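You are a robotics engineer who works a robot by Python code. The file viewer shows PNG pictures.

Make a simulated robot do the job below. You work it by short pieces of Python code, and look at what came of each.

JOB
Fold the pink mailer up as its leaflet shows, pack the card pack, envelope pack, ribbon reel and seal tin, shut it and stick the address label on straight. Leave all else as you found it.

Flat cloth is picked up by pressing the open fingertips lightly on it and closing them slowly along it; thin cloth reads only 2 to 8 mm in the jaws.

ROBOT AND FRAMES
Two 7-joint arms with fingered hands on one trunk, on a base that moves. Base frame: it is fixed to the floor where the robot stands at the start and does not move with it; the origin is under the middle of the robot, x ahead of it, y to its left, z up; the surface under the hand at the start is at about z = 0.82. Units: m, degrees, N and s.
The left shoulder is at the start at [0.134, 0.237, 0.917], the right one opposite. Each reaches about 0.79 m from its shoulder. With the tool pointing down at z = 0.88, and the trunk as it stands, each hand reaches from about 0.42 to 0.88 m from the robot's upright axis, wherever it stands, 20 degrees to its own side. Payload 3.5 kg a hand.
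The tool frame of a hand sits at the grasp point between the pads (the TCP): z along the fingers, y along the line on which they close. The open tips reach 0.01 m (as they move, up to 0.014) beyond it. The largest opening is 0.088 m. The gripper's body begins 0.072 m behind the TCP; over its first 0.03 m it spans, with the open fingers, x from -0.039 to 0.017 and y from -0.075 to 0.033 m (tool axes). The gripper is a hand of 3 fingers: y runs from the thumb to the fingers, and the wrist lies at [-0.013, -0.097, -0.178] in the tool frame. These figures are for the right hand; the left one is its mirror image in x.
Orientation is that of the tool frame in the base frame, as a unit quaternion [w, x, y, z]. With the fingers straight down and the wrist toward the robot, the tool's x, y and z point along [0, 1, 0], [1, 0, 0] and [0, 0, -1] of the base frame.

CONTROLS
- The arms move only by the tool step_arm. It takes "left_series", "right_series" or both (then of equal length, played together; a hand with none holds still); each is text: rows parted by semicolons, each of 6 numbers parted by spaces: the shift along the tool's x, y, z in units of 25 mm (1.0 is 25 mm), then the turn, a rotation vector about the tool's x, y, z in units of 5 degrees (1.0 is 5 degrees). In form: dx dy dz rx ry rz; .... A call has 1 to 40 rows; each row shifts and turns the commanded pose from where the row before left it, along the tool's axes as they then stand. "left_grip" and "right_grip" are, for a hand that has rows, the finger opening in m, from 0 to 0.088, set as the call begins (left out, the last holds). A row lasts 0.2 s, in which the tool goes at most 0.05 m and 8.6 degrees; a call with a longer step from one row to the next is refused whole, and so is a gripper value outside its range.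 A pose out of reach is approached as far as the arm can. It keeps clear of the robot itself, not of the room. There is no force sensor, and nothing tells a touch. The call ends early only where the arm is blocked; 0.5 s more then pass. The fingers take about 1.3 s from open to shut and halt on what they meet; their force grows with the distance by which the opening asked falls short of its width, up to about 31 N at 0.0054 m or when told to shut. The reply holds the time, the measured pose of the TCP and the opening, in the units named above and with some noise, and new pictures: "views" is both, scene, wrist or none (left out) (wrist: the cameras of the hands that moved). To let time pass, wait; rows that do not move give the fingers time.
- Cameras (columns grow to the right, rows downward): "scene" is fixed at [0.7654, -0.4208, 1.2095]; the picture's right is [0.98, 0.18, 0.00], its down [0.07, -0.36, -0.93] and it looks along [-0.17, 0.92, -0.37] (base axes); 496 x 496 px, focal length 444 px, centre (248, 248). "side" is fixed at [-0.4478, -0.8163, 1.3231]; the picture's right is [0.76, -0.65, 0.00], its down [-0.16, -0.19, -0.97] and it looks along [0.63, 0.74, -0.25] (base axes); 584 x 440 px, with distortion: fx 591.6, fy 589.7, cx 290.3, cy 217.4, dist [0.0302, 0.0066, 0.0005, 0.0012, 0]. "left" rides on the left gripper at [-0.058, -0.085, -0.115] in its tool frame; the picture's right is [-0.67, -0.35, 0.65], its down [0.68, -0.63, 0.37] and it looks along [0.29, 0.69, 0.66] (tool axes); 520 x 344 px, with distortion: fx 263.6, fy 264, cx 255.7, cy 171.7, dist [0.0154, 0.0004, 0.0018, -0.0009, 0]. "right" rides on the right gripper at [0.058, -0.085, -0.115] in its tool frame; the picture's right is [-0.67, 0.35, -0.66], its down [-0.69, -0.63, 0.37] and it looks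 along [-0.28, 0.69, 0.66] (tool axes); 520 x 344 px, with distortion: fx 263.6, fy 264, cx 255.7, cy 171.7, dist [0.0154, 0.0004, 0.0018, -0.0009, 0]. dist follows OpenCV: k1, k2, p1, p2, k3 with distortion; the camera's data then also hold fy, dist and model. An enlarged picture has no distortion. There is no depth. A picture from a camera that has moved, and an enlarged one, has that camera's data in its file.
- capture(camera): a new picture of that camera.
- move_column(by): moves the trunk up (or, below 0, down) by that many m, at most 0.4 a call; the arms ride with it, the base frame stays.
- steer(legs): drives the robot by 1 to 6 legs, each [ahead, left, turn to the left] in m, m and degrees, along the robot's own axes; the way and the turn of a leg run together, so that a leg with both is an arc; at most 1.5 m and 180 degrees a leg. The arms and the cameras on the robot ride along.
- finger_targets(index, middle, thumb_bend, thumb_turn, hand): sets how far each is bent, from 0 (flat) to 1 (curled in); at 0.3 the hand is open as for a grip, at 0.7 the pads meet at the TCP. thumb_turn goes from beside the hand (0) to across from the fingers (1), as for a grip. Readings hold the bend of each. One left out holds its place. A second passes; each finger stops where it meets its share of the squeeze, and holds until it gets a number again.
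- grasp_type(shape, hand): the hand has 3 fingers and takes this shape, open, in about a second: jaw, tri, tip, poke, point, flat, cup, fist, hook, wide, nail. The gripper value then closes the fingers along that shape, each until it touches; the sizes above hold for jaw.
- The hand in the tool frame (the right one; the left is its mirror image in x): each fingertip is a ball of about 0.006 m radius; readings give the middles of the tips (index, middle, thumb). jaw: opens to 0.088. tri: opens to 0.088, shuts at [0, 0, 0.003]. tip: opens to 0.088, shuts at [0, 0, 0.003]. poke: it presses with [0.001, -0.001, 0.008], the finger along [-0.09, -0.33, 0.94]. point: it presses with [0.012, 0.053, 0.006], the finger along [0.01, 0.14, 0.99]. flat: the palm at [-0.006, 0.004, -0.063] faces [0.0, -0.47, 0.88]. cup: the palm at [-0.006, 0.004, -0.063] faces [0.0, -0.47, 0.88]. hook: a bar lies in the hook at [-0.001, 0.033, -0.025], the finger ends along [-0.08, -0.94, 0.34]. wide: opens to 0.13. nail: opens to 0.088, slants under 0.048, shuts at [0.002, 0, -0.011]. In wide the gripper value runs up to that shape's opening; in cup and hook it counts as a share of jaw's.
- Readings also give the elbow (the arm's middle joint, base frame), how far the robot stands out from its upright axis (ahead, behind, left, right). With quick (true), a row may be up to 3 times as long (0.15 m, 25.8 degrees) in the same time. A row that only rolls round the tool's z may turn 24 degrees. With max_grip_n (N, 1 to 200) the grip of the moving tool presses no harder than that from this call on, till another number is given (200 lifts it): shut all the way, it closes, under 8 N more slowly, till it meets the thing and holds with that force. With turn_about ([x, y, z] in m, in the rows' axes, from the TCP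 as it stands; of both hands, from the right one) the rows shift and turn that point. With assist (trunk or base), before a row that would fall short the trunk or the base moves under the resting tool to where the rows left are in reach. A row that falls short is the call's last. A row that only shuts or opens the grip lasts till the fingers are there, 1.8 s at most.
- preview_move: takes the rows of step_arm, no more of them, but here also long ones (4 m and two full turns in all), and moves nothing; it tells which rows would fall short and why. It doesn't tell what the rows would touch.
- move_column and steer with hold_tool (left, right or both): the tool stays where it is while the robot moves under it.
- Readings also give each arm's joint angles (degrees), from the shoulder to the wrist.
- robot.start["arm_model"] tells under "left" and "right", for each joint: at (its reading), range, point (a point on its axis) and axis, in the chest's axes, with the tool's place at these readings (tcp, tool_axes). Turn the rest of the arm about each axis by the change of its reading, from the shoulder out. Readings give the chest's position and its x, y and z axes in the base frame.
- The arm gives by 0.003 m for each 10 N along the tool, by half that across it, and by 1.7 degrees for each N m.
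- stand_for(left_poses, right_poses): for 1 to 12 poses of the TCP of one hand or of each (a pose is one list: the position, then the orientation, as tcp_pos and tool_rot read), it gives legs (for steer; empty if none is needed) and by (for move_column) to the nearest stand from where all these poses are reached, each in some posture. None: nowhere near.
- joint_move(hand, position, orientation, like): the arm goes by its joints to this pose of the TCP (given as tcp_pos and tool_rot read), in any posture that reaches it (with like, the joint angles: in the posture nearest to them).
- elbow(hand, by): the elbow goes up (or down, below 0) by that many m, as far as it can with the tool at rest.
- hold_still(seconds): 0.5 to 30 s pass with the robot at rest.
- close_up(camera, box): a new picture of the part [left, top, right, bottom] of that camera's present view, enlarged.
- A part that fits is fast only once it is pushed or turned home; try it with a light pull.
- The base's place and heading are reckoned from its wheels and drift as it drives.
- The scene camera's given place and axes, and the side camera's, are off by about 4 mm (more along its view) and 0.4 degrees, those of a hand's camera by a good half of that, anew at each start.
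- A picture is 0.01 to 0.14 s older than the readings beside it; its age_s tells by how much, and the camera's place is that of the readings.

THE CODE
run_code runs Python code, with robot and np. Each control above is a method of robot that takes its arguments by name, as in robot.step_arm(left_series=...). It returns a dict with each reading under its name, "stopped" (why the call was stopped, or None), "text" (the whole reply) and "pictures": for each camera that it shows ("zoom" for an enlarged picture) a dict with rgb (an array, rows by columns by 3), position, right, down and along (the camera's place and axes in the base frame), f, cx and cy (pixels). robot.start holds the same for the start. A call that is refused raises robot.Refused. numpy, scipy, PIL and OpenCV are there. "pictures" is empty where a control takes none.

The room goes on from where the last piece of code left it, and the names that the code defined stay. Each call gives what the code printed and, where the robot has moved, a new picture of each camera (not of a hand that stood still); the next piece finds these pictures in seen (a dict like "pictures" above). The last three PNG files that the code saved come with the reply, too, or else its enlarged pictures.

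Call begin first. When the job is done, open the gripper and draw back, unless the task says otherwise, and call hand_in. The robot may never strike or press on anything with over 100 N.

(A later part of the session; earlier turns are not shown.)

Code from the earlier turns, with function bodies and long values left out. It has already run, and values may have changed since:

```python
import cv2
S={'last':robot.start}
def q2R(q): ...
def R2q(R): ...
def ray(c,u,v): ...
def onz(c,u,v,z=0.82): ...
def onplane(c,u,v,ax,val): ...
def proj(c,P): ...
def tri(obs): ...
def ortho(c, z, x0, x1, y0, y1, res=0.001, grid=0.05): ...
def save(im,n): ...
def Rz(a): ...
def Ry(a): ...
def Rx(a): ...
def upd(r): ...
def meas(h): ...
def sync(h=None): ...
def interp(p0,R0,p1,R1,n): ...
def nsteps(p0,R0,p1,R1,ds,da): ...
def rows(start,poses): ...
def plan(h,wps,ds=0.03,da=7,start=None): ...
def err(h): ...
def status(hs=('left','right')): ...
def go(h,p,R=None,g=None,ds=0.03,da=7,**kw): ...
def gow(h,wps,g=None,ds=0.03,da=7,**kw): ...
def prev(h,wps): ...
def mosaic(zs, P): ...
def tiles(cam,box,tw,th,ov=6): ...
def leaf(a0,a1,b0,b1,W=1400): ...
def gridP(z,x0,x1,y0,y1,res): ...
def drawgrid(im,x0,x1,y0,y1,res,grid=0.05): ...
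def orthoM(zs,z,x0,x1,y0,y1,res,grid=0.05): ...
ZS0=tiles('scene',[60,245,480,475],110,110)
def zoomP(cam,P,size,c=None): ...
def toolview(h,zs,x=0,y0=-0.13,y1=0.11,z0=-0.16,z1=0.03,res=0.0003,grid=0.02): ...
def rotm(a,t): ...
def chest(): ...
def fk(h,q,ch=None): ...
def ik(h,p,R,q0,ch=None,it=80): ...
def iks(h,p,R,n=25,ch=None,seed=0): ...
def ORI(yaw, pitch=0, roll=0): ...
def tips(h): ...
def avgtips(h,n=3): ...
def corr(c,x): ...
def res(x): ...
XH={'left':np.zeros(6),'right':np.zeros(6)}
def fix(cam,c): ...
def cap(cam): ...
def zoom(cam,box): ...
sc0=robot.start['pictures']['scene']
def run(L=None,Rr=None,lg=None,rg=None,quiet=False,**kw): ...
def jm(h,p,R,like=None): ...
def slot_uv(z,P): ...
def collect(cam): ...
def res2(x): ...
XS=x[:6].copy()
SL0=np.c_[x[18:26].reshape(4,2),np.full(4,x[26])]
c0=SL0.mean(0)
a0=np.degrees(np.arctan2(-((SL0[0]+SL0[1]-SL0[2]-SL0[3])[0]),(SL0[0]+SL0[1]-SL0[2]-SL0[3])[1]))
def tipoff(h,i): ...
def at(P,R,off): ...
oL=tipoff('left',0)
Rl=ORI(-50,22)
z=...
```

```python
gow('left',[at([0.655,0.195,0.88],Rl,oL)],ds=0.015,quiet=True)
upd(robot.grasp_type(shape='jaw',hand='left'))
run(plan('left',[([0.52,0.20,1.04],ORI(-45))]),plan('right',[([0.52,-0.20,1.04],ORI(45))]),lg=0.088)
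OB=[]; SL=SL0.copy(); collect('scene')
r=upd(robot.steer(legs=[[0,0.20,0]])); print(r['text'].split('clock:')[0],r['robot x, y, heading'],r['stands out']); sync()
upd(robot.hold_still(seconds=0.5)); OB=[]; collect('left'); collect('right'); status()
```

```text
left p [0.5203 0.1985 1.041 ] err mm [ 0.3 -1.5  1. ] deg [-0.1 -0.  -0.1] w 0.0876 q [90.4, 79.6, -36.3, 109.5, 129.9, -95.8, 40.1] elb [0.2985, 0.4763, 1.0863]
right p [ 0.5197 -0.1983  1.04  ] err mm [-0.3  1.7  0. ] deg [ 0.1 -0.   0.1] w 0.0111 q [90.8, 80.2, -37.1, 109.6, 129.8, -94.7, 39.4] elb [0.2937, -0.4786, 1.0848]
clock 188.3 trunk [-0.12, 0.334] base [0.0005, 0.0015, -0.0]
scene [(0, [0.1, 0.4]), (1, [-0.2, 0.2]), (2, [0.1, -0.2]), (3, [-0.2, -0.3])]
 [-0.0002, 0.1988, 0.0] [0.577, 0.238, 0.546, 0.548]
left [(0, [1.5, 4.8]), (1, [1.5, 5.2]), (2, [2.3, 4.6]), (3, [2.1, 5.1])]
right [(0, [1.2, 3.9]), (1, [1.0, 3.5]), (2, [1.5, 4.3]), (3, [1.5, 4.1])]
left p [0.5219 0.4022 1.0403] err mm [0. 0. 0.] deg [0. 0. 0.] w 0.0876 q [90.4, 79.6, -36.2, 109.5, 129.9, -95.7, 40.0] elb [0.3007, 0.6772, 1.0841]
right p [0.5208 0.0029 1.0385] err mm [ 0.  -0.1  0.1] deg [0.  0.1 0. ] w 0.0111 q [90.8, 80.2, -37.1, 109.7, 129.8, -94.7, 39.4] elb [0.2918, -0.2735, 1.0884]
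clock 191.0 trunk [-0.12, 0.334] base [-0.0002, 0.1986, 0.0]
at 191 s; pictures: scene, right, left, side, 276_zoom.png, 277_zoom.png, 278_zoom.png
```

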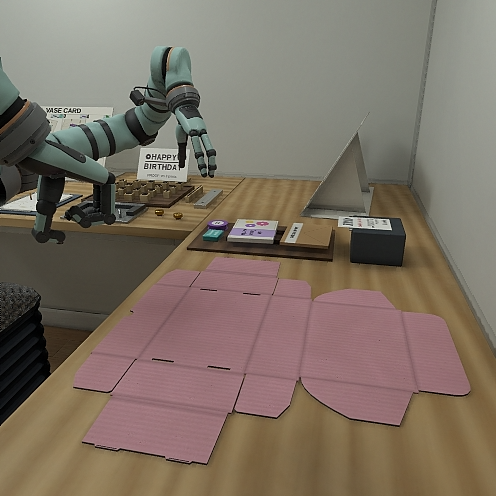

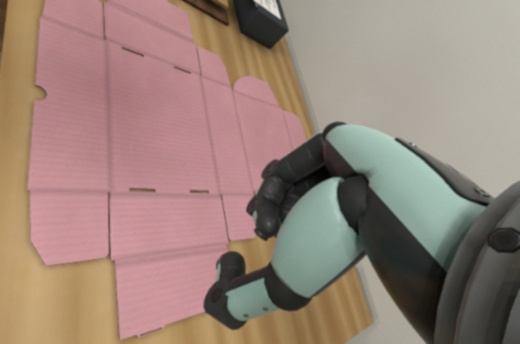

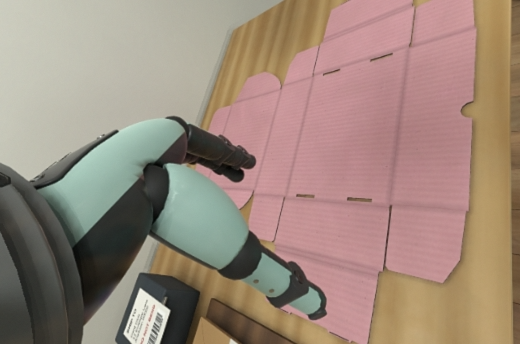

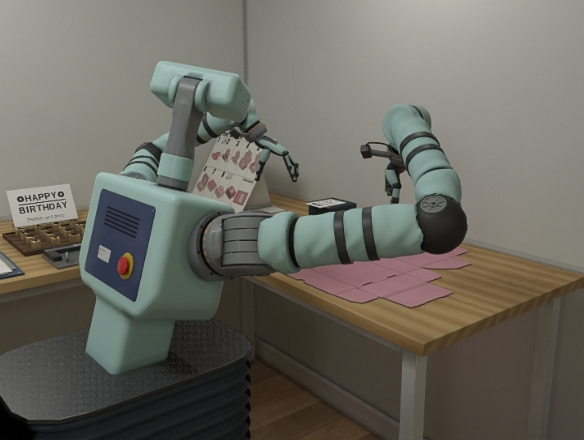

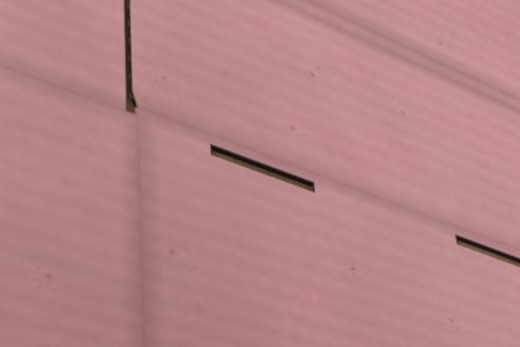

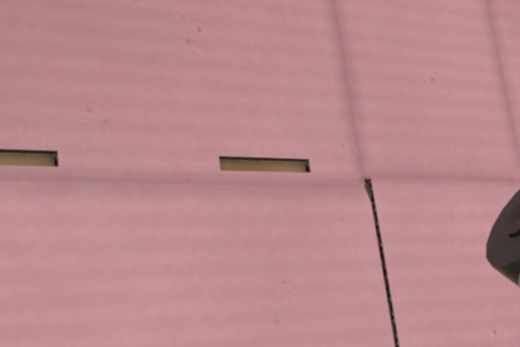

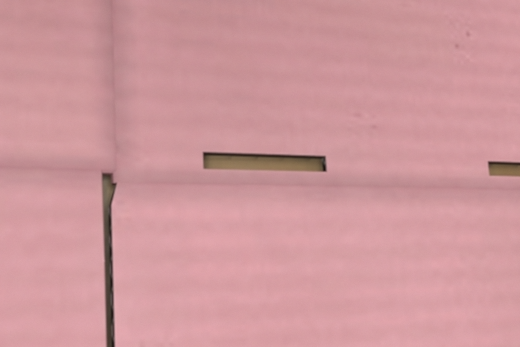

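```python
DR={'t':np.array([0.0016,0.0044,0]),'yaw':0.0,'c':np.array([0.6,0.2,0])}
def fixscene(c):
    d=corr(c,XS); R=Rz(DR['yaw'])
    d['position']=DR['c']+R@(d['position']-DR['c'])+DR['t']
    for k in ('right','down','along'): d[k]=R@d[k]
    return d
def fix(cam,c):
    if cam=='scene': return fixscene(c)
    if cam in XH:
        p,R=meas(cam); x=XH[cam]; return corr(c,np.r_[R@x[:3],R@x[3:]])
    return c
sc=fixscene(sc0)
BX={'c':np.array([0.6017,0.2101,0.820]),'yaw':-2.03}
def B(u,v,z=0): return BX['c']+Rz(BX['yaw'])@np.array([u,v,z],float)
def toB(P): return (np.asarray(P)-BX['c'])@Rz(BX['yaw'])
def OB_(yaw,pitch=0,roll=0): return ORI(yaw+BX['yaw'],pitch,roll)
def boxortho(zs,z,u0,u1,v0,v1,res,grid=0.02):
    P=gridP(z,u0,u1,v0,v1,res)@Rz(BX['yaw']).T+BX['c']
    im=np.ascontiguousarray(mosaic(zs,P))
    for u in np.arange(np.ceil(u0/grid)*grid,u1,grid):
        r=int(round((u1-u)/res)); cv2.putText(im,'%d'%round(u*1000),(2,r+4),0,0.4,(255,255,0),1)
        for v in np.arange(np.ceil(v0/grid)*grid,v1,grid): cv2.drawMarker(im,(int(round((v1-v)/res)),r),(0,255,255),cv2.MARKER_CROSS,3,1)
    for v in np.arange(np.ceil(v0/grid)*grid,v1,grid): cv2.putText(im,'%d'%round(v*1000),(int(round((v1-v)/res))-12,12),0,0.4,(255,255,0),1)
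    return im
ZS1=[fixscene(z) for z in ZS0]
save(boxortho(ZS1,0.0042,-0.18,0.40,-0.30,0.30,0.0005),'a.png')
```

```text
at 191 s; pictures: a.png
```

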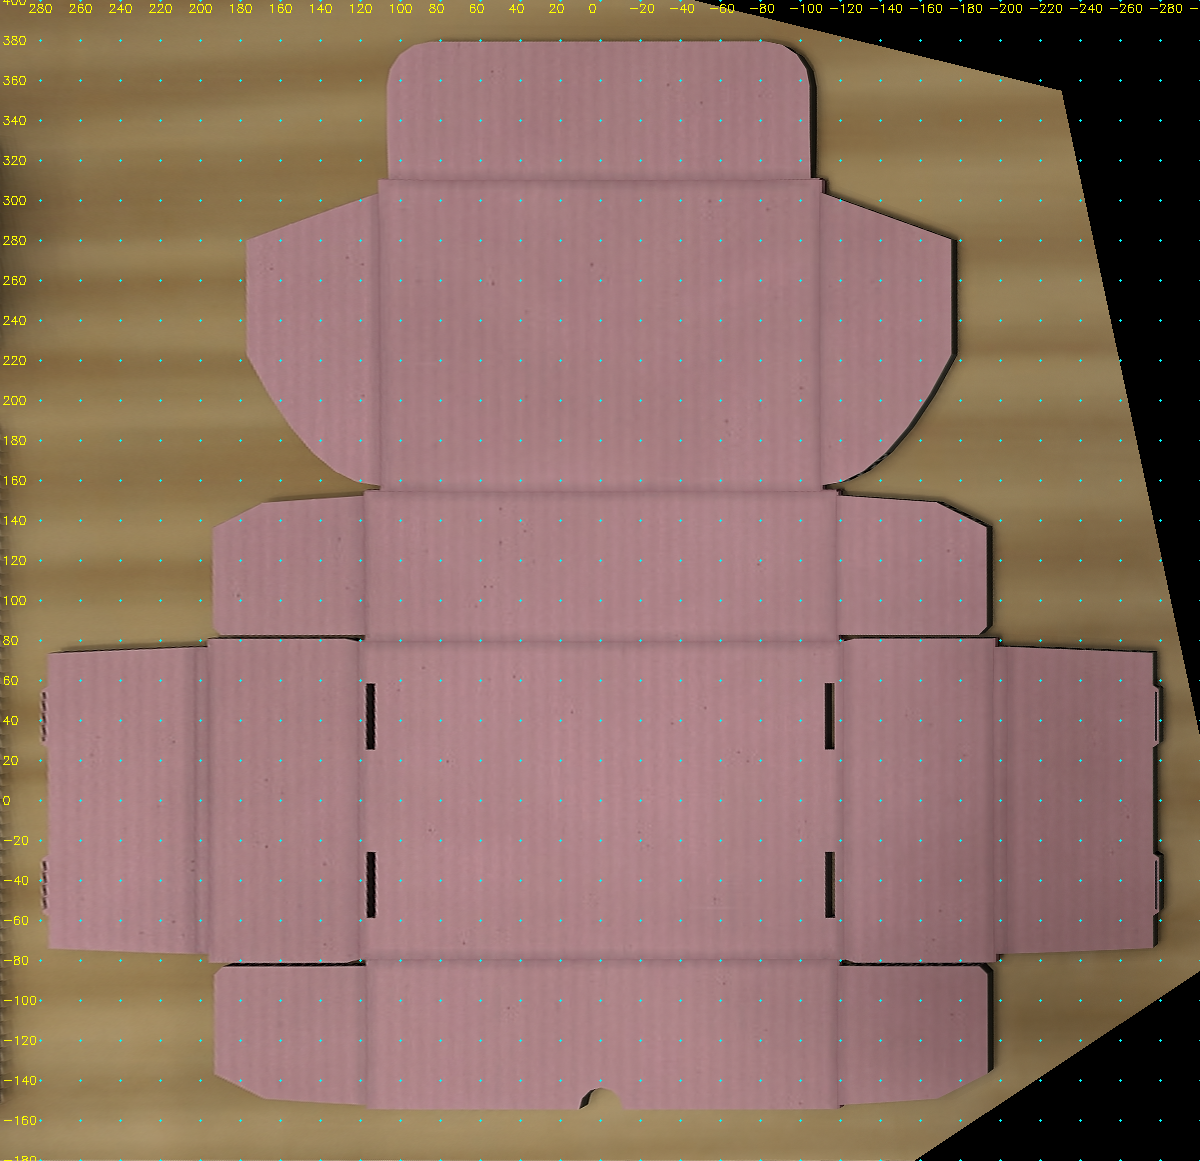

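```python
HZ=0.002
def mm(l): return np.array(l,float)/1000
def mir(P): return P*np.array([1,-1])
PAN={} # name: (parent, hinge point (u,v), outward dir (u,v), polygon)
PAN['base']=(None,None,None,mm([(-80,-120),(80,-120),(80,120),(-80,120)]))
PAN['front']=('base',(-.080,0),(-1,0),mm([(-80,-117),(-154,-117),(-154,117),(-80,117)]))
PAN['back']=('base',(.080,0),(1,0),mm([(80,-117),(155,-117),(155,117),(80,117)]))
PAN['lid']=('back',(.155,0),(1,0),mm([(155,-110),(310,-110),(310,110),(155,110)]))
PAN['tuck']=('lid',(.310,0),(1,0),mm([(310,-105.5),(360,-105.5),(374,-99),(380,-85),(380,85),(374,99),(360,105.5),(310,105.5)]))
for s,k in ((1,'L'),(-1,'R')):
    f=(lambda P:P) if s>0 else mir
    PAN['fe'+k]=('front',(0,.117*s),(0,s),f(mm([(-83,117),(-83,193),(-136,193),(-149,168),(-152,117)])))
    PAN['be'+k]=('back',(0,.117*s),(0,s),f(mm([(83,117),(83,193),(136,193),(149,168),(152,117)])))
    PAN['side'+k]=('base',(0,.120*s),(0,s),f(mm([(-81,120),(-81,196.5),(81,196.5),(81,120)])))
    PAN['strip'+k]=('side'+k,(0,.1965*s),(0,s),f(mm([(-77.5,196.5),(-77.5,202.5),(77.5,202.5),(77.5,196.5)])))
    PAN['roll'+k]=('strip'+k,(0,.2025*s),(0,s),f(mm([(-77,202.5),(-74,276),(74,276),(77,202.5)])))
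    PAN['dust'+k]=('lid',(0,.110*s),(0,s),f(mm([(158,110),(165,135),(190,158),(223,176),(280,176),(303,110)])))
ANG={k:0.0 for k in PAN}
def xf(n,A):
    par,hp,d,poly=PAN[n]
    if par is None: return np.eye(3),np.zeros(3)
    R0,t0=xf(par,A); ax=np.cross([d[0],d[1],0],[0,0,1.]); Rr_=rotm(ax,np.radians(A.get(n,0))); h=np.array([hp[0],hp[1],HZ])
    return R0@Rr_, t0+R0@(h-Rr_@h)
def PP(n,u,v,w=0,A=None):
    # world point of flat-blank point (u,v) of panel n, w off the mid plane (+ = inner side)
    R,t=xf(n,A or ANG); return B(*(R@np.array([u,v,HZ+w])+t))
def polyW(n,A=None): return np.array([PP(n,u,v,0,A) for u,v in PAN[n][3]])
def overlay(c,A=None,names=None,scale=2,col=(0,255,0)):
    im=cv2.resize(np.ascontiguousarray(c['rgb']),None,fx=scale,fy=scale,interpolation=cv2.INTER_CUBIC)
    for n in names or PAN:
        Pw=polyW(n,A)
        for a,b in zip(Pw,np.roll(Pw,-1,0)):
            Q=a+(b-a)*np.linspace(0,1,12)[:,None]; Qc=Q-c['position']; dep=Qc@c['along']
            ok=dep>0.35*np.linalg.norm(Qc,axis=1)
            if ok.sum()>1:
                uv=(proj(c,Q[ok])+0.5)*scale-0.5; cv2.polylines(im,[np.round(uv*8).astype(np.int32)],False,col,1,cv2.LINE_AA,3)
    return im
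oT=tipoff('right',2); print(oT)
Rf=OB_(20,0)
prev('right',[at(B(-0.170,-0.07,0.05),Rf,oT),at(B(-0.170,-0.07,0.007),Rf,oT),at(B(-0.13,-0.07,0.05),Rf,oT),at(B(-0.05,-0.07,0.06),Rf,oT)])
prev('left',[(B(0.01,0.065,0.06),OB_(-70)),(B(0.01,0.065,0.01),OB_(-70))])
```

```text
[ 0.0003 -0.0291 -0.0112]
every row is in reach
right fingertips at the last pose, as now bent (base frame): [[0.564, 0.151, 0.903], [0.569, 0.14, 0.908], [0.55, 0.142, 0.881]]
every row is in reach
left fingertips at the last pose, as now bent (base frame): [[0.623, 0.227, 0.828], [0.636, 0.23, 0.827], [0.597, 0.323, 0.829]]
at 191 s; pictures: scene, side
```

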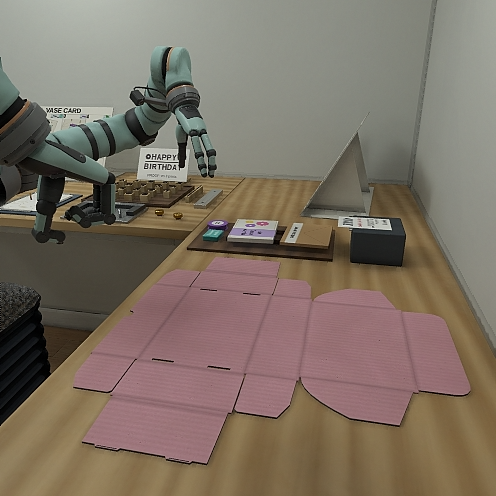

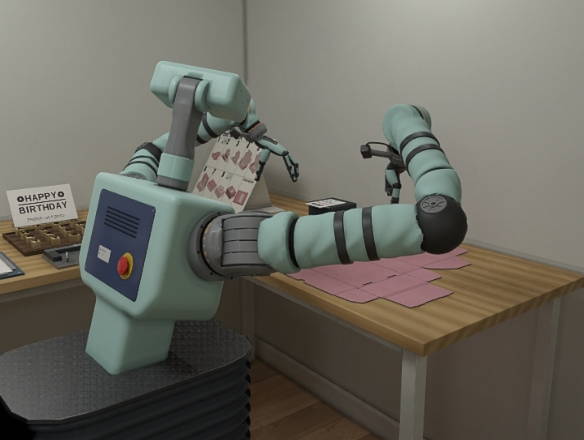

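```python
run(plan('left',[(B(0.01,0.065,0.06),OB_(-70,-1))]),plan('right',[at(B(-0.168,-0.07,0.06),Rf,oT)]))
go('left',B(0.01,0.065,0.016),ds=0.015,quiet=True); go('left',B(0.01,0.065,0.009),ds=0.003)
gow('right',[at(B(-0.168,-0.07,0.012),Rf,oT)],ds=0.015,quiet=True)
gow('right',[at(B(-0.168,-0.07,0.0062),Rf,oT)],ds=0.003)
print(toB(tips('right')))
c=cap('right'); save(zoomP('right',tips('right')[2],130,c)['rgb'],'a.png'); save(zoomP('scene',tips('right')[2]+[0.01,0,0.01],90)['rgb'],'b.png')
```

```text
left p [0.6139 0.2742 0.8797] err mm [-0.1 -0.5 -0.3] deg [ 0.   0.1 -0.1] w 0.0876 q [83.7, 44.8, -43.0, 83.2, 114.4, -89.6, 4.1] elb [0.3933, 0.5578, 0.9816]
right p [0.4591 0.1557 0.8722] err mm [0.  0.9 3.4] deg [-0.1  0.1  0.2] w 0.0111 q [95.6, 54.1, -66.7, 133.6, 89.0, -105.1, 115.7] elb [0.391, -0.1733, 1.0406]
clock 193.8 trunk [-0.12, 0.334] base [-0.0002, 0.1986, 0.0]
left p [0.612  0.2756 0.8336] err mm [-2.   0.9  4.6] deg [-0.5 -0.2 -0.1] w 0.0877 q [78.1, 43.1, -43.0, 83.3, 109.0, -84.7, -0.3] elb [0.3846, 0.5566, 0.9468]
clock 195.6 trunk [-0.12, 0.334] base [-0.0002, 0.1987, 0.0]
right p [0.4598 0.1533 0.816 ] err mm [ 0.7 -1.5  1. ] deg [-0.2 -0.   0.2] w 0.0111 q [86.7, 51.4, -69.5, 132.5, 77.3, -103.4, 114.3] elb [0.3855, -0.1735, 0.9972]
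clock 198.2 trunk [-0.12, 0.334] base [-0.0002, 0.1986, 0.0]
[[-0.1537 -0.0627  0.0279]
 [-0.1474 -0.0732  0.0339]
 [-0.1672 -0.0715  0.0072]]
at 198 s; pictures: scene, right, left, side, a.png, b.png
```

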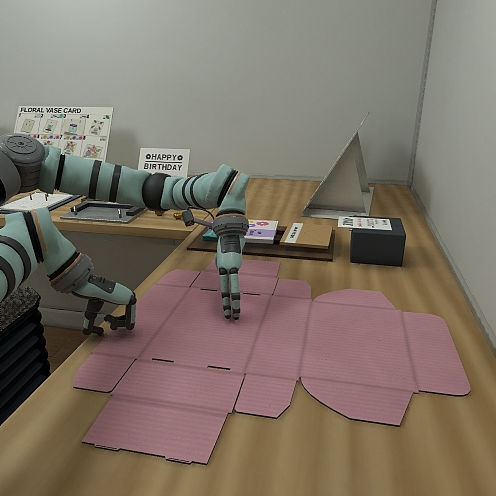

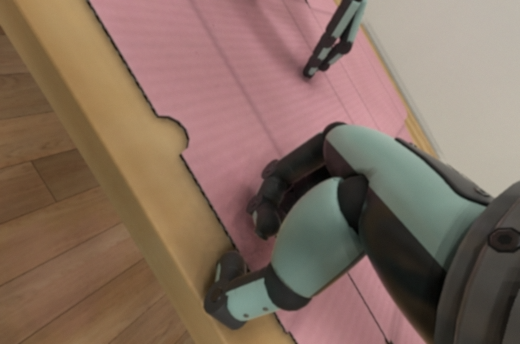

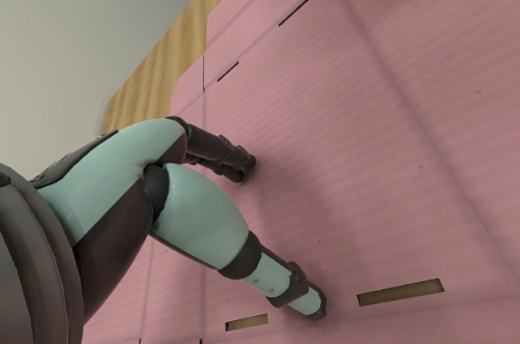

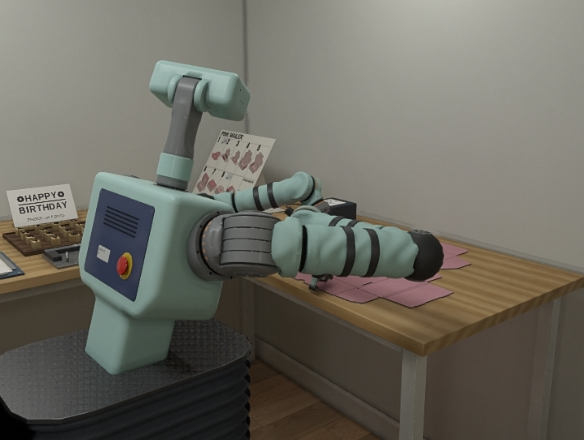

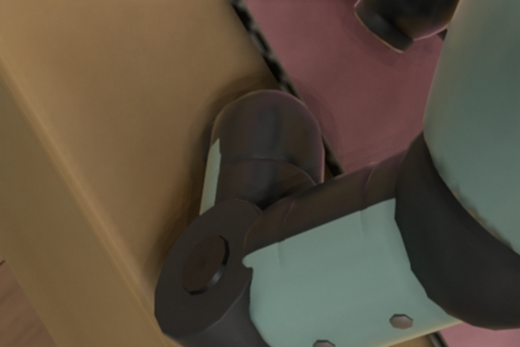

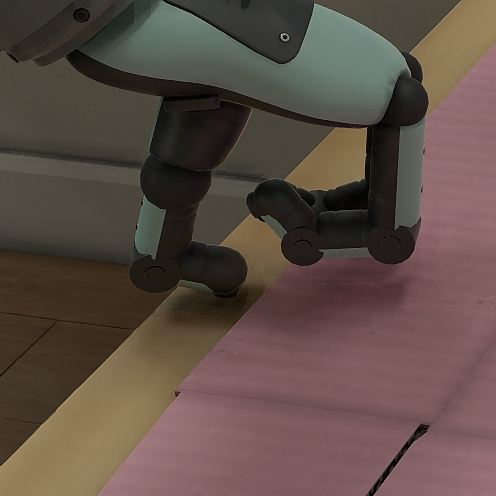

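```python
go('left',B(0.01,0.065,0.0105),quiet=True)
ims=[]
for u in (-0.162,-0.159,-0.157,-0.155,-0.153,-0.151):
    gow('right',[at(B(u,-0.07,0.0060),Rf,oT)],ds=0.002,quiet=True)
    print(u,np.round(err('right')[0]*1000,1),np.round(toB(tips('right')[2])*1000,1),S['last']['right_fingertips'][2])
    ims.append(zoomP('scene',B(-0.15,-0.07,0.01),83)['rgb'])
save(np.vstack([np.hstack(ims[:3]),np.hstack(ims[3:])]),'a.png')
```

```text
-0.162 [0.  0.5 1.3] [-162.   -69.5    7.3] [0.0003, -0.0291, -0.0112]
-0.159 [0.9 0.9 1.8] [-158.1  -69.1    7.8] [0.0003, -0.0291, -0.0112]
-0.157 [1.2 0.5 0.9] [-156.9  -69.3    7.6] [0.0009, -0.0301, -0.0119]
-0.155 [-1.  -0.7  2.4] [-157.1  -70.6    9.1] [0.0009, -0.0301, -0.0119]
-0.153 [-1.1  0.3  1.5] [-155.2  -69.5    8.2] [0.0009, -0.0301, -0.0119]
-0.151 [-0.2  1.   2.5] [-152.3  -68.8    9.2] [0.0009, -0.0301, -0.0119]
at 203 s; pictures: scene, right, side, a.png
```

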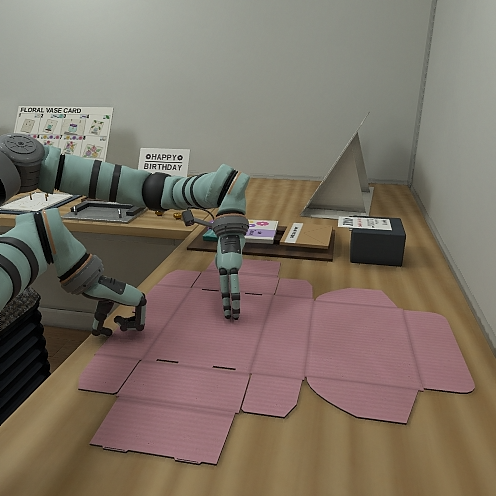

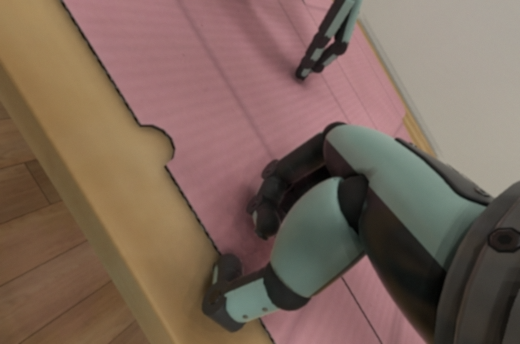

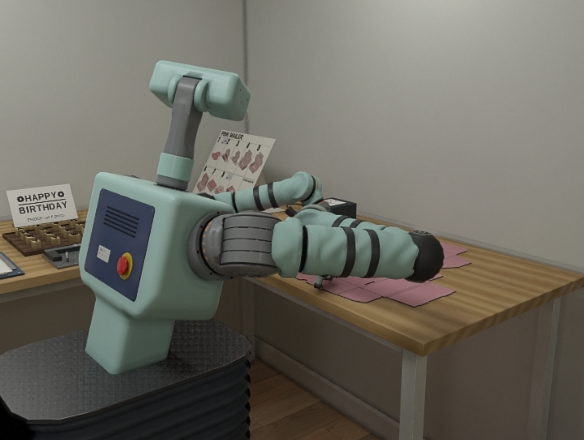

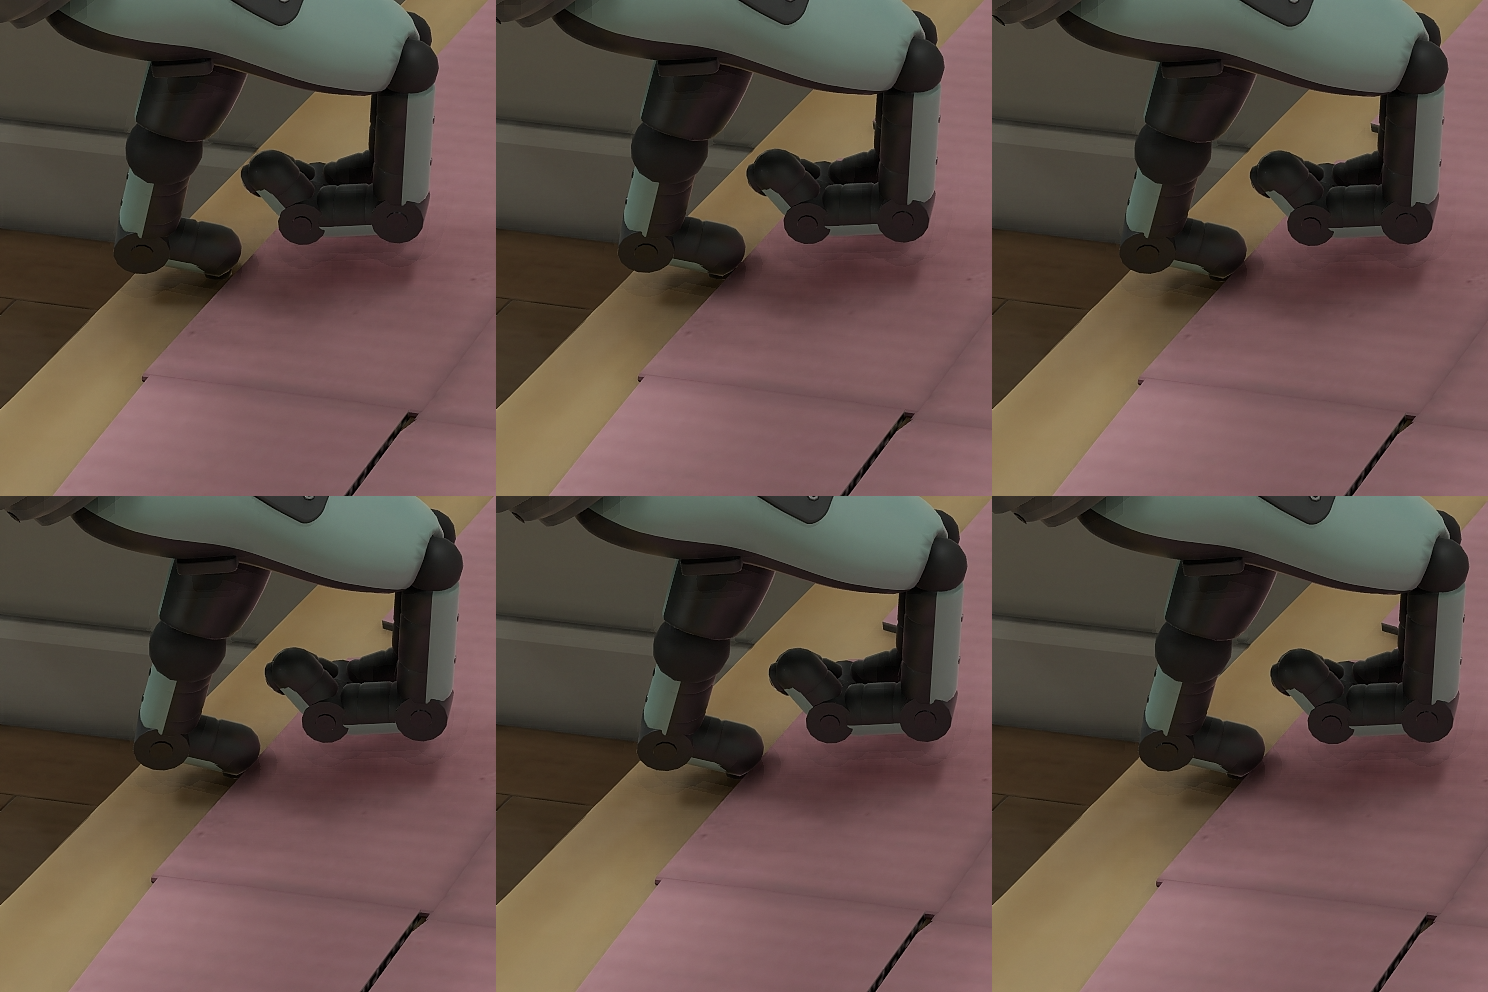

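```python
ims=[]
for u,z in ((-0.1505,0.008),(-0.150,0.010),(-0.1495,0.013)):
    gow('right',[at(B(u,-0.07,z),Rf,oT)],ds=0.001,quiet=True)
    print(u,np.round(err('right')[0]*1000,1),np.round(toB(tips('right')[2])*1000,1),S['last']['right_fingertips'][2])
    ims.append(np.vstack([zoomP('scene',B(-0.15,-0.07,0.01),83)['rgb'],zoomP('right',tips('right')[2],130)['rgb'][:,:496]]))
save(np.hstack(ims),'a.png')
```

```text
-0.1505 [0.4 0.5 1.9] [-151.2  -69.3   10.6] [0.0009, -0.0301, -0.0119]
-0.15 [ 0.2 -0.3  1.7] [-150.9  -70.2   12.4] [0.0009, -0.0301, -0.0119]
-0.1495 [ 0.2 -0.3  1.5] [-149.1  -69.7   14.2] [0.0009, -0.0287, -0.0109]
at 206 s; pictures: scene, right, side, a.png
```

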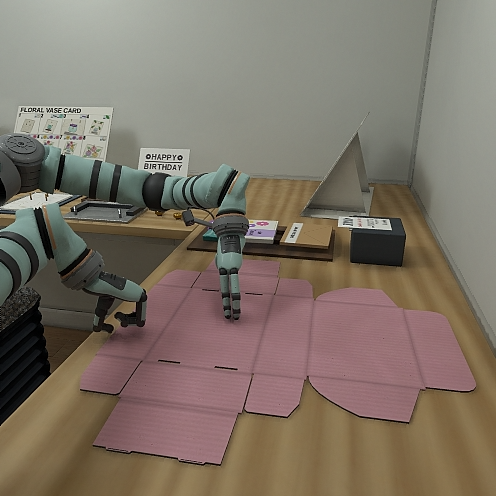

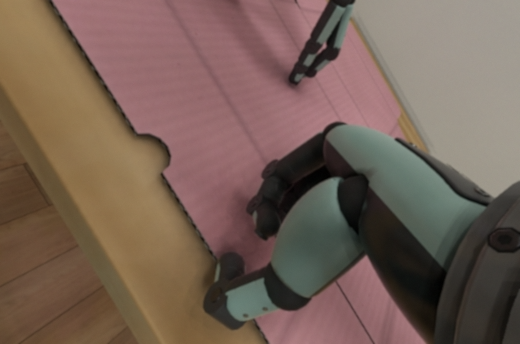

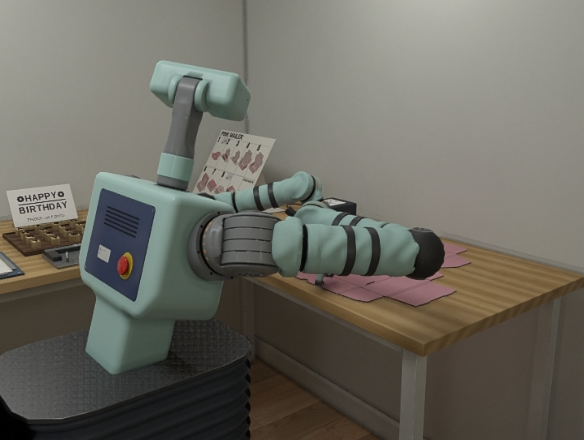

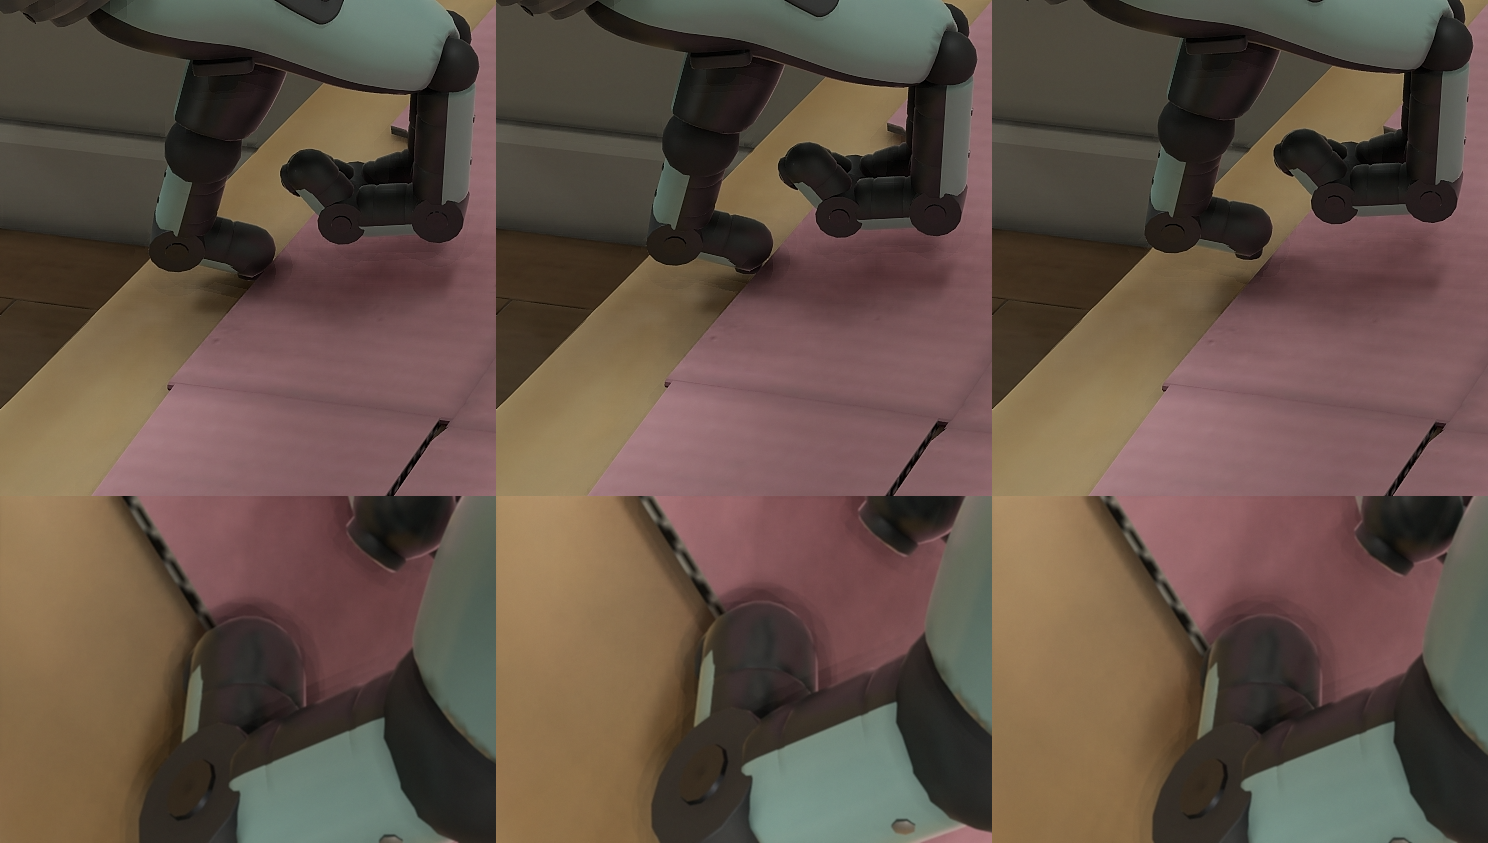

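```python
SLB=mm([(42,114.6),(-42,114.6),(42,-114.6),(-42,-114.6)])
ZT=0.0042
def slot_uv2(z,i):
    u,v=SLB[i]; du,dv=0.034,0.02; rs=0.0002
    g=gridP(ZT,u-du,u+du,v-dv,v+dv,rs)@Rz(BX['yaw']).T+BX['c']
    im=mosaic([z],g).astype(float)
    ref=np.median(im.reshape(-1,3),0)
    if not(ref[0]>ref[1]*1.15 and ref[2]>ref[1]*0.95): return None
    d=(ref[2]-im[...,2])/max(ref[2],1); m=(d>0.35).astype(np.uint8)
    n,lab,st,ce=cv2.connectedComponentsWithStats(m)
    best=[k for k in range(1,n) if 148<st[k,3]<182 and 12<st[k,2]<50]
    if len(best)!=1: return None
    c=ce[best[0]]; return B(u+du-c[1]*rs,v+dv-c[0]*rs,ZT)
def findbox(cams=('scene',),apply=True):
    A=[];W=[]
    for cam in cams:
        c=cap(cam); H,Wd=c['rgb'].shape[:2]
        for i in range(4):
            P=B(*SLB[i],ZT); u,v=proj(c,P)[0]
            if not(25<u<Wd-25 and 25<v<H-25) or (P-c['position'])@c['along']<0.02: continue
            Q=slot_uv2(zoomP(cam,P,100 if cam=='scene' else 130,c),i)
            if Q is not None: A.append(SLB[i]); W.append(Q[:2]); print(cam,i,np.round((toB(Q)[:2]-SLB[i])*1000,1),end='; ')
    A=np.array(A);W=np.array(W)
    if len(set(map(tuple,A)))<2: print('too few'); return None
    a=A-A.mean(0); w=W-W.mean(0); yaw=np.degrees(np.arctan2((a[:,0]*w[:,1]-a[:,1]*w[:,0]).sum(),(a*w).sum()))
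    c=W.mean(0)-Rz(yaw)[:2,:2]@A.mean(0); print('\nbox',c,round(yaw,2))
    if apply: BX['c']=np.r_[c,0.820]; BX['yaw']=yaw
    return c,yaw
tw=tips('right')[2]
findbox(('scene','left'))
print(toB(tw), toB(tips('left')))
save(overlay(cap('scene')),'a.png')
```

```text
scene 0 [3.9 1.5]; scene 1 [ 3.8 -1. ]; scene 2 [10.1  1.3]; scene 3 [ 9.9 -1.2]; left 1 [ 3.  -0.6]; left 2 [7.3 5.6]; 
box [0.6081 0.2108] -0.5
[-0.1572 -0.0664  0.0142] [[ 0.0146  0.017   0.0119]
 [ 0.0292  0.0197  0.0108]
 [-0.0118  0.1122  0.0136]]
at 206 s; pictures: a.png
```

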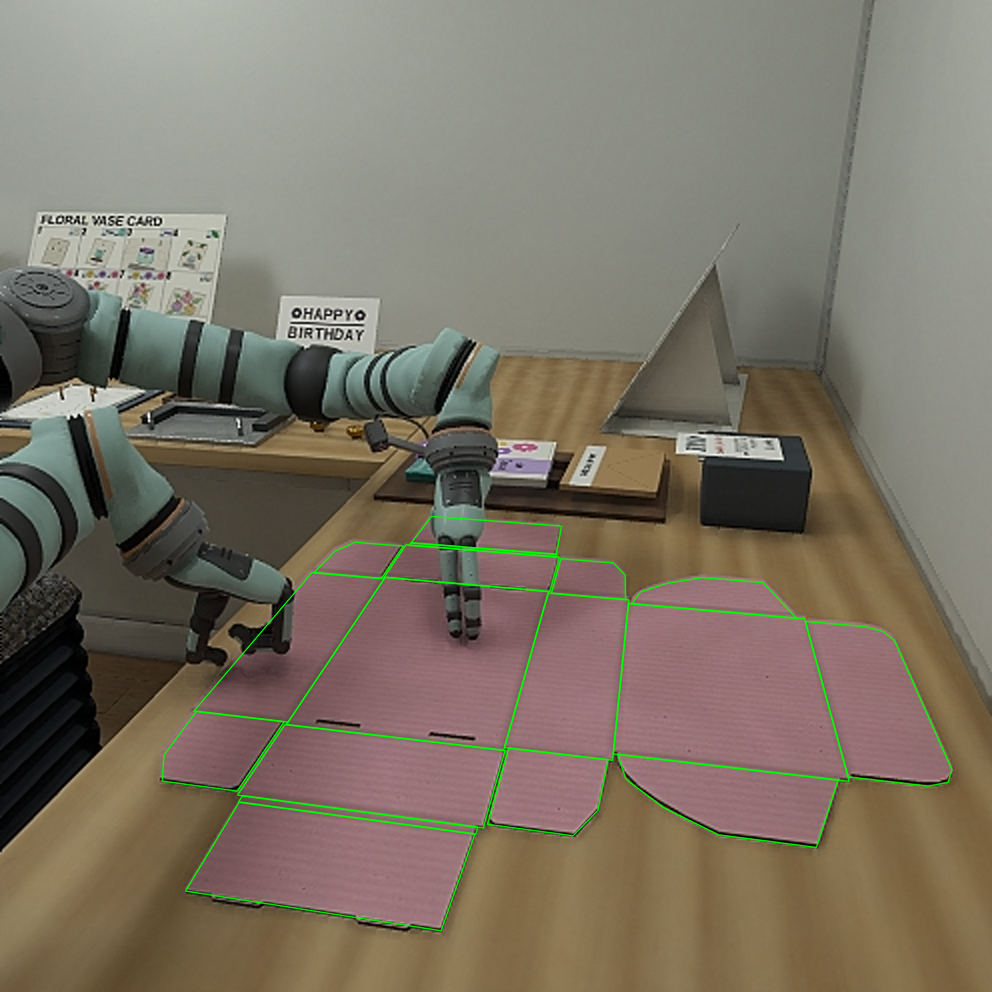

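```python
Rf=OB_(15,0)
gow('right',[at(B(-0.170,-0.06,0.02),Rf,oT)],ds=0.01,quiet=True)
go('left',B(0.01,0.065,0.05),ds=0.015,quiet=True)
r=upd(robot.grasp_type(shape='wide',hand='left')); upd(robot.hold_still(seconds=0.5)); print(S['last']['left_fingertips'],S['last']['left_width'])
go('left',B(0.035,0.02,0.03),OB_(-75,0),g=0.11); print(S['last']['left_fingertips'],toB(tips('left')))
zc=0.03-toB(tips('left'))[:,2].min()+0.0095
for dz in (0.002,-0.002,-0.004,-0.006,-0.008):
    go('left',B(0.035,0.02,zc+dz),ds=0.005,quiet=True)
    print(dz,np.round(err('left')[0]*1000,1),np.round(err('left')[1],1),toB(tips('left'))[:,2],S['last']['left_fingertips'])
for z in (0.010,0.006,0.005,0.004,0.003):
    gow('right',[at(B(-0.166,-0.06,z),Rf,oT)],ds=0.003,quiet=True)
    print(z,np.round(err('right')[0]*1000,1),np.round(err('right')[1],1),np.round(toB(tips('right')[2])*1000,1),S['last']['right_fingertips'][2])
```

```text
[[-0.0049, 0.0696, -0.0115], [0.0097, 0.0711, -0.011], [0.0, -0.0709, -0.0129]] 0.1295
left p [0.6419 0.2312 0.8493] err mm [-1.3  0.7 -0.7] deg [ 0.3  0.2 -0.1] w 0.1147 q [85.7, 34.1, -44.0, 68.6, 111.1, -87.2, -6.0] elb [0.4054, 0.5017, 0.9661]
clock 210.6 trunk [-0.12, 0.334] base [-0.0002, 0.1986, 0.0]
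[[-0.0052, 0.0599, -0.0036], [0.0084, 0.0628, -0.0024], [0.0002, -0.0642, -0.0071]] [[ 0.044  -0.0385  0.0325]
 [ 0.0579 -0.0379  0.0313]
 [ 0.0174  0.0828  0.0368]]
0.002 [-2.8  2.7 -1.8] [ 0.2  0.  -0. ] [0.0122 0.0117 0.0135] [[-0.0062, 0.0613, -0.004], [0.0095, 0.0608, -0.0035], [0.0001, -0.0602, -0.0049]]
-0.002 [-1.5  1.4 -0.7] [ 0.2  0.  -0. ] [0.0093 0.0088 0.0106] [[-0.0062, 0.0613, -0.004], [0.0095, 0.0608, -0.0035], [0.0001, -0.0602, -0.0049]]
-0.004 [-1.6  1.6  1.5] [-0.1 -0.1  0.1] [0.0098 0.0102 0.0105] [[-0.0062, 0.0613, -0.004], [0.0085, 0.0608, -0.0043], [0.0001, -0.0602, -0.0049]]
-0.006 [-2.   1.4  3.1] [-0.4 -0.2  0.1] [0.0098 0.0103 0.0097] [[-0.0062, 0.0613, -0.004], [0.0101, 0.0623, -0.0045], [0.0001, -0.0602, -0.0049]]
-0.008 [-1.   1.   4.2] [-0.5 -0.3  0.1] [0.009  0.0086 0.0087] [[-0.0062, 0.0613, -0.004], [0.0092, 0.0615, -0.0035], [0.0001, -0.0602, -0.0049]]
0.01 [-0.1  0.4  3.3] [-0.  -0.3  0. ] [-165.9  -59.    12.9] [0.0009, -0.0287, -0.0109]
0.006 [-1.   1.   3.2] [-0.  -0.3  0. ] [-166.8  -58.4    8.8] [0.0009, -0.0287, -0.0109]
0.005 [1.7 0.3 1. ] [-0.  -0.3  0. ] [-164.   -60.1    5.6] [-0.0001, -0.0289, -0.0109]
0.004 [1.2 0.2 1.8] [-0.1 -0.2  0. ] [-164.3  -59.8    6.3] [0.0002, -0.0286, -0.0118]
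0.003 [-1.   0.5  4. ] [-0.2 -0.  -0.1] [-165.4  -59.4    8. ] [-0.0001, -0.0275, -0.0122]
at 218 s; pictures: scene, right, left, side
```

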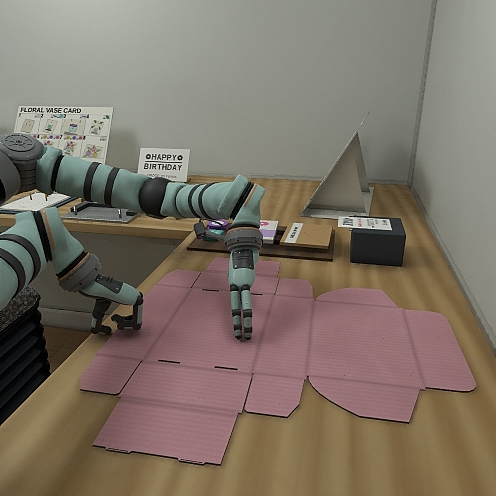

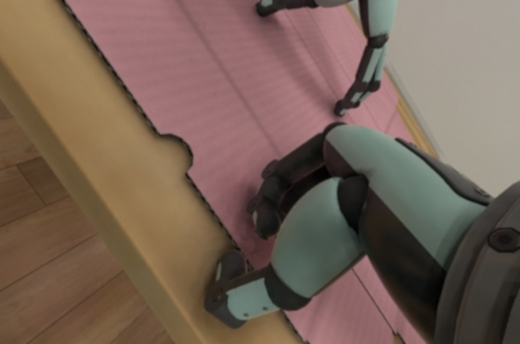

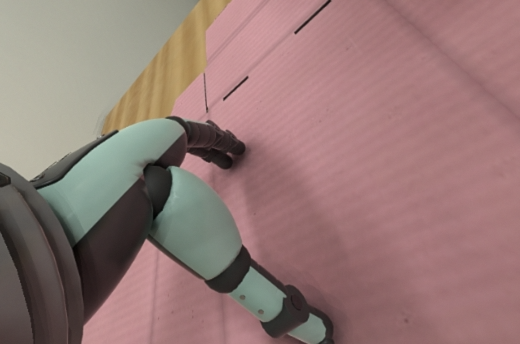

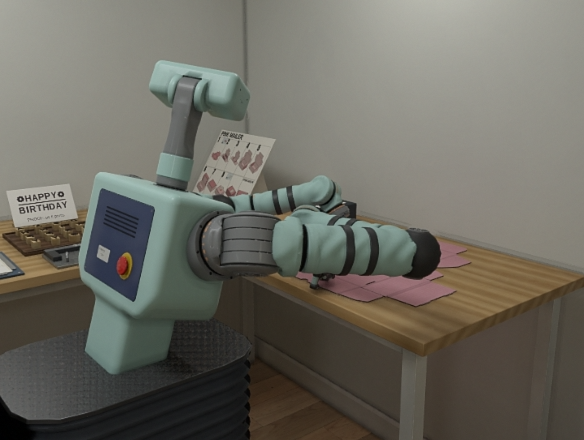

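```python
def strip(P,h='right',s1=83,s2=130):
    return np.vstack([zoomP('scene',P,s1)['rgb'],zoomP(h,tips(h)[2],s2)['rgb'][:340,:496]])
ims=[]
for u in (-0.159,-0.156,-0.154,-0.152):
    gow('right',[at(B(u,-0.06,0.0035),Rf,oT)],ds=0.002,quiet=True)
    print(u,np.round(err('right')[0]*1000,1),np.round(err('right')[1],1),np.round(toB(tips('right')[2])*1000,1),S['last']['right_fingertips'][2])
    ims.append(strip(B(-0.15,-0.07,0.01)))
save(np.hstack(ims),'a.png'); findbox(apply=False)
```

```text
-0.159 [-0.9  1.5  3.1] [-0.2 -0.   0. ] [-159.7  -58.6    6.4] [0.0001, -0.0289, -0.011]
-0.156 [-1.9  0.3  3.6] [-0.2 -0.  -0.1] [-158.9  -58.9    6.6] [0.0013, -0.0298, -0.0107]
-0.154 [-2.9 -0.5  3.3] [-0.1  0.1  0. ] [-159.9  -60.1    7. ] [0.0015, -0.0319, -0.0114]
-0.152 [-3.3  1.   4.5] [-0.1  0.1  0. ] [-158.3  -58.6    8.2] [0.0015, -0.0319, -0.0114]
scene 1 [ 0.6 -0.8]; scene 2 [ 1.1 -0.9]; scene 3 [ 0.7 -1.1]; 
box [0.6088 0.2099] -0.43
at 221 s; pictures: scene, right, side, a.png
```

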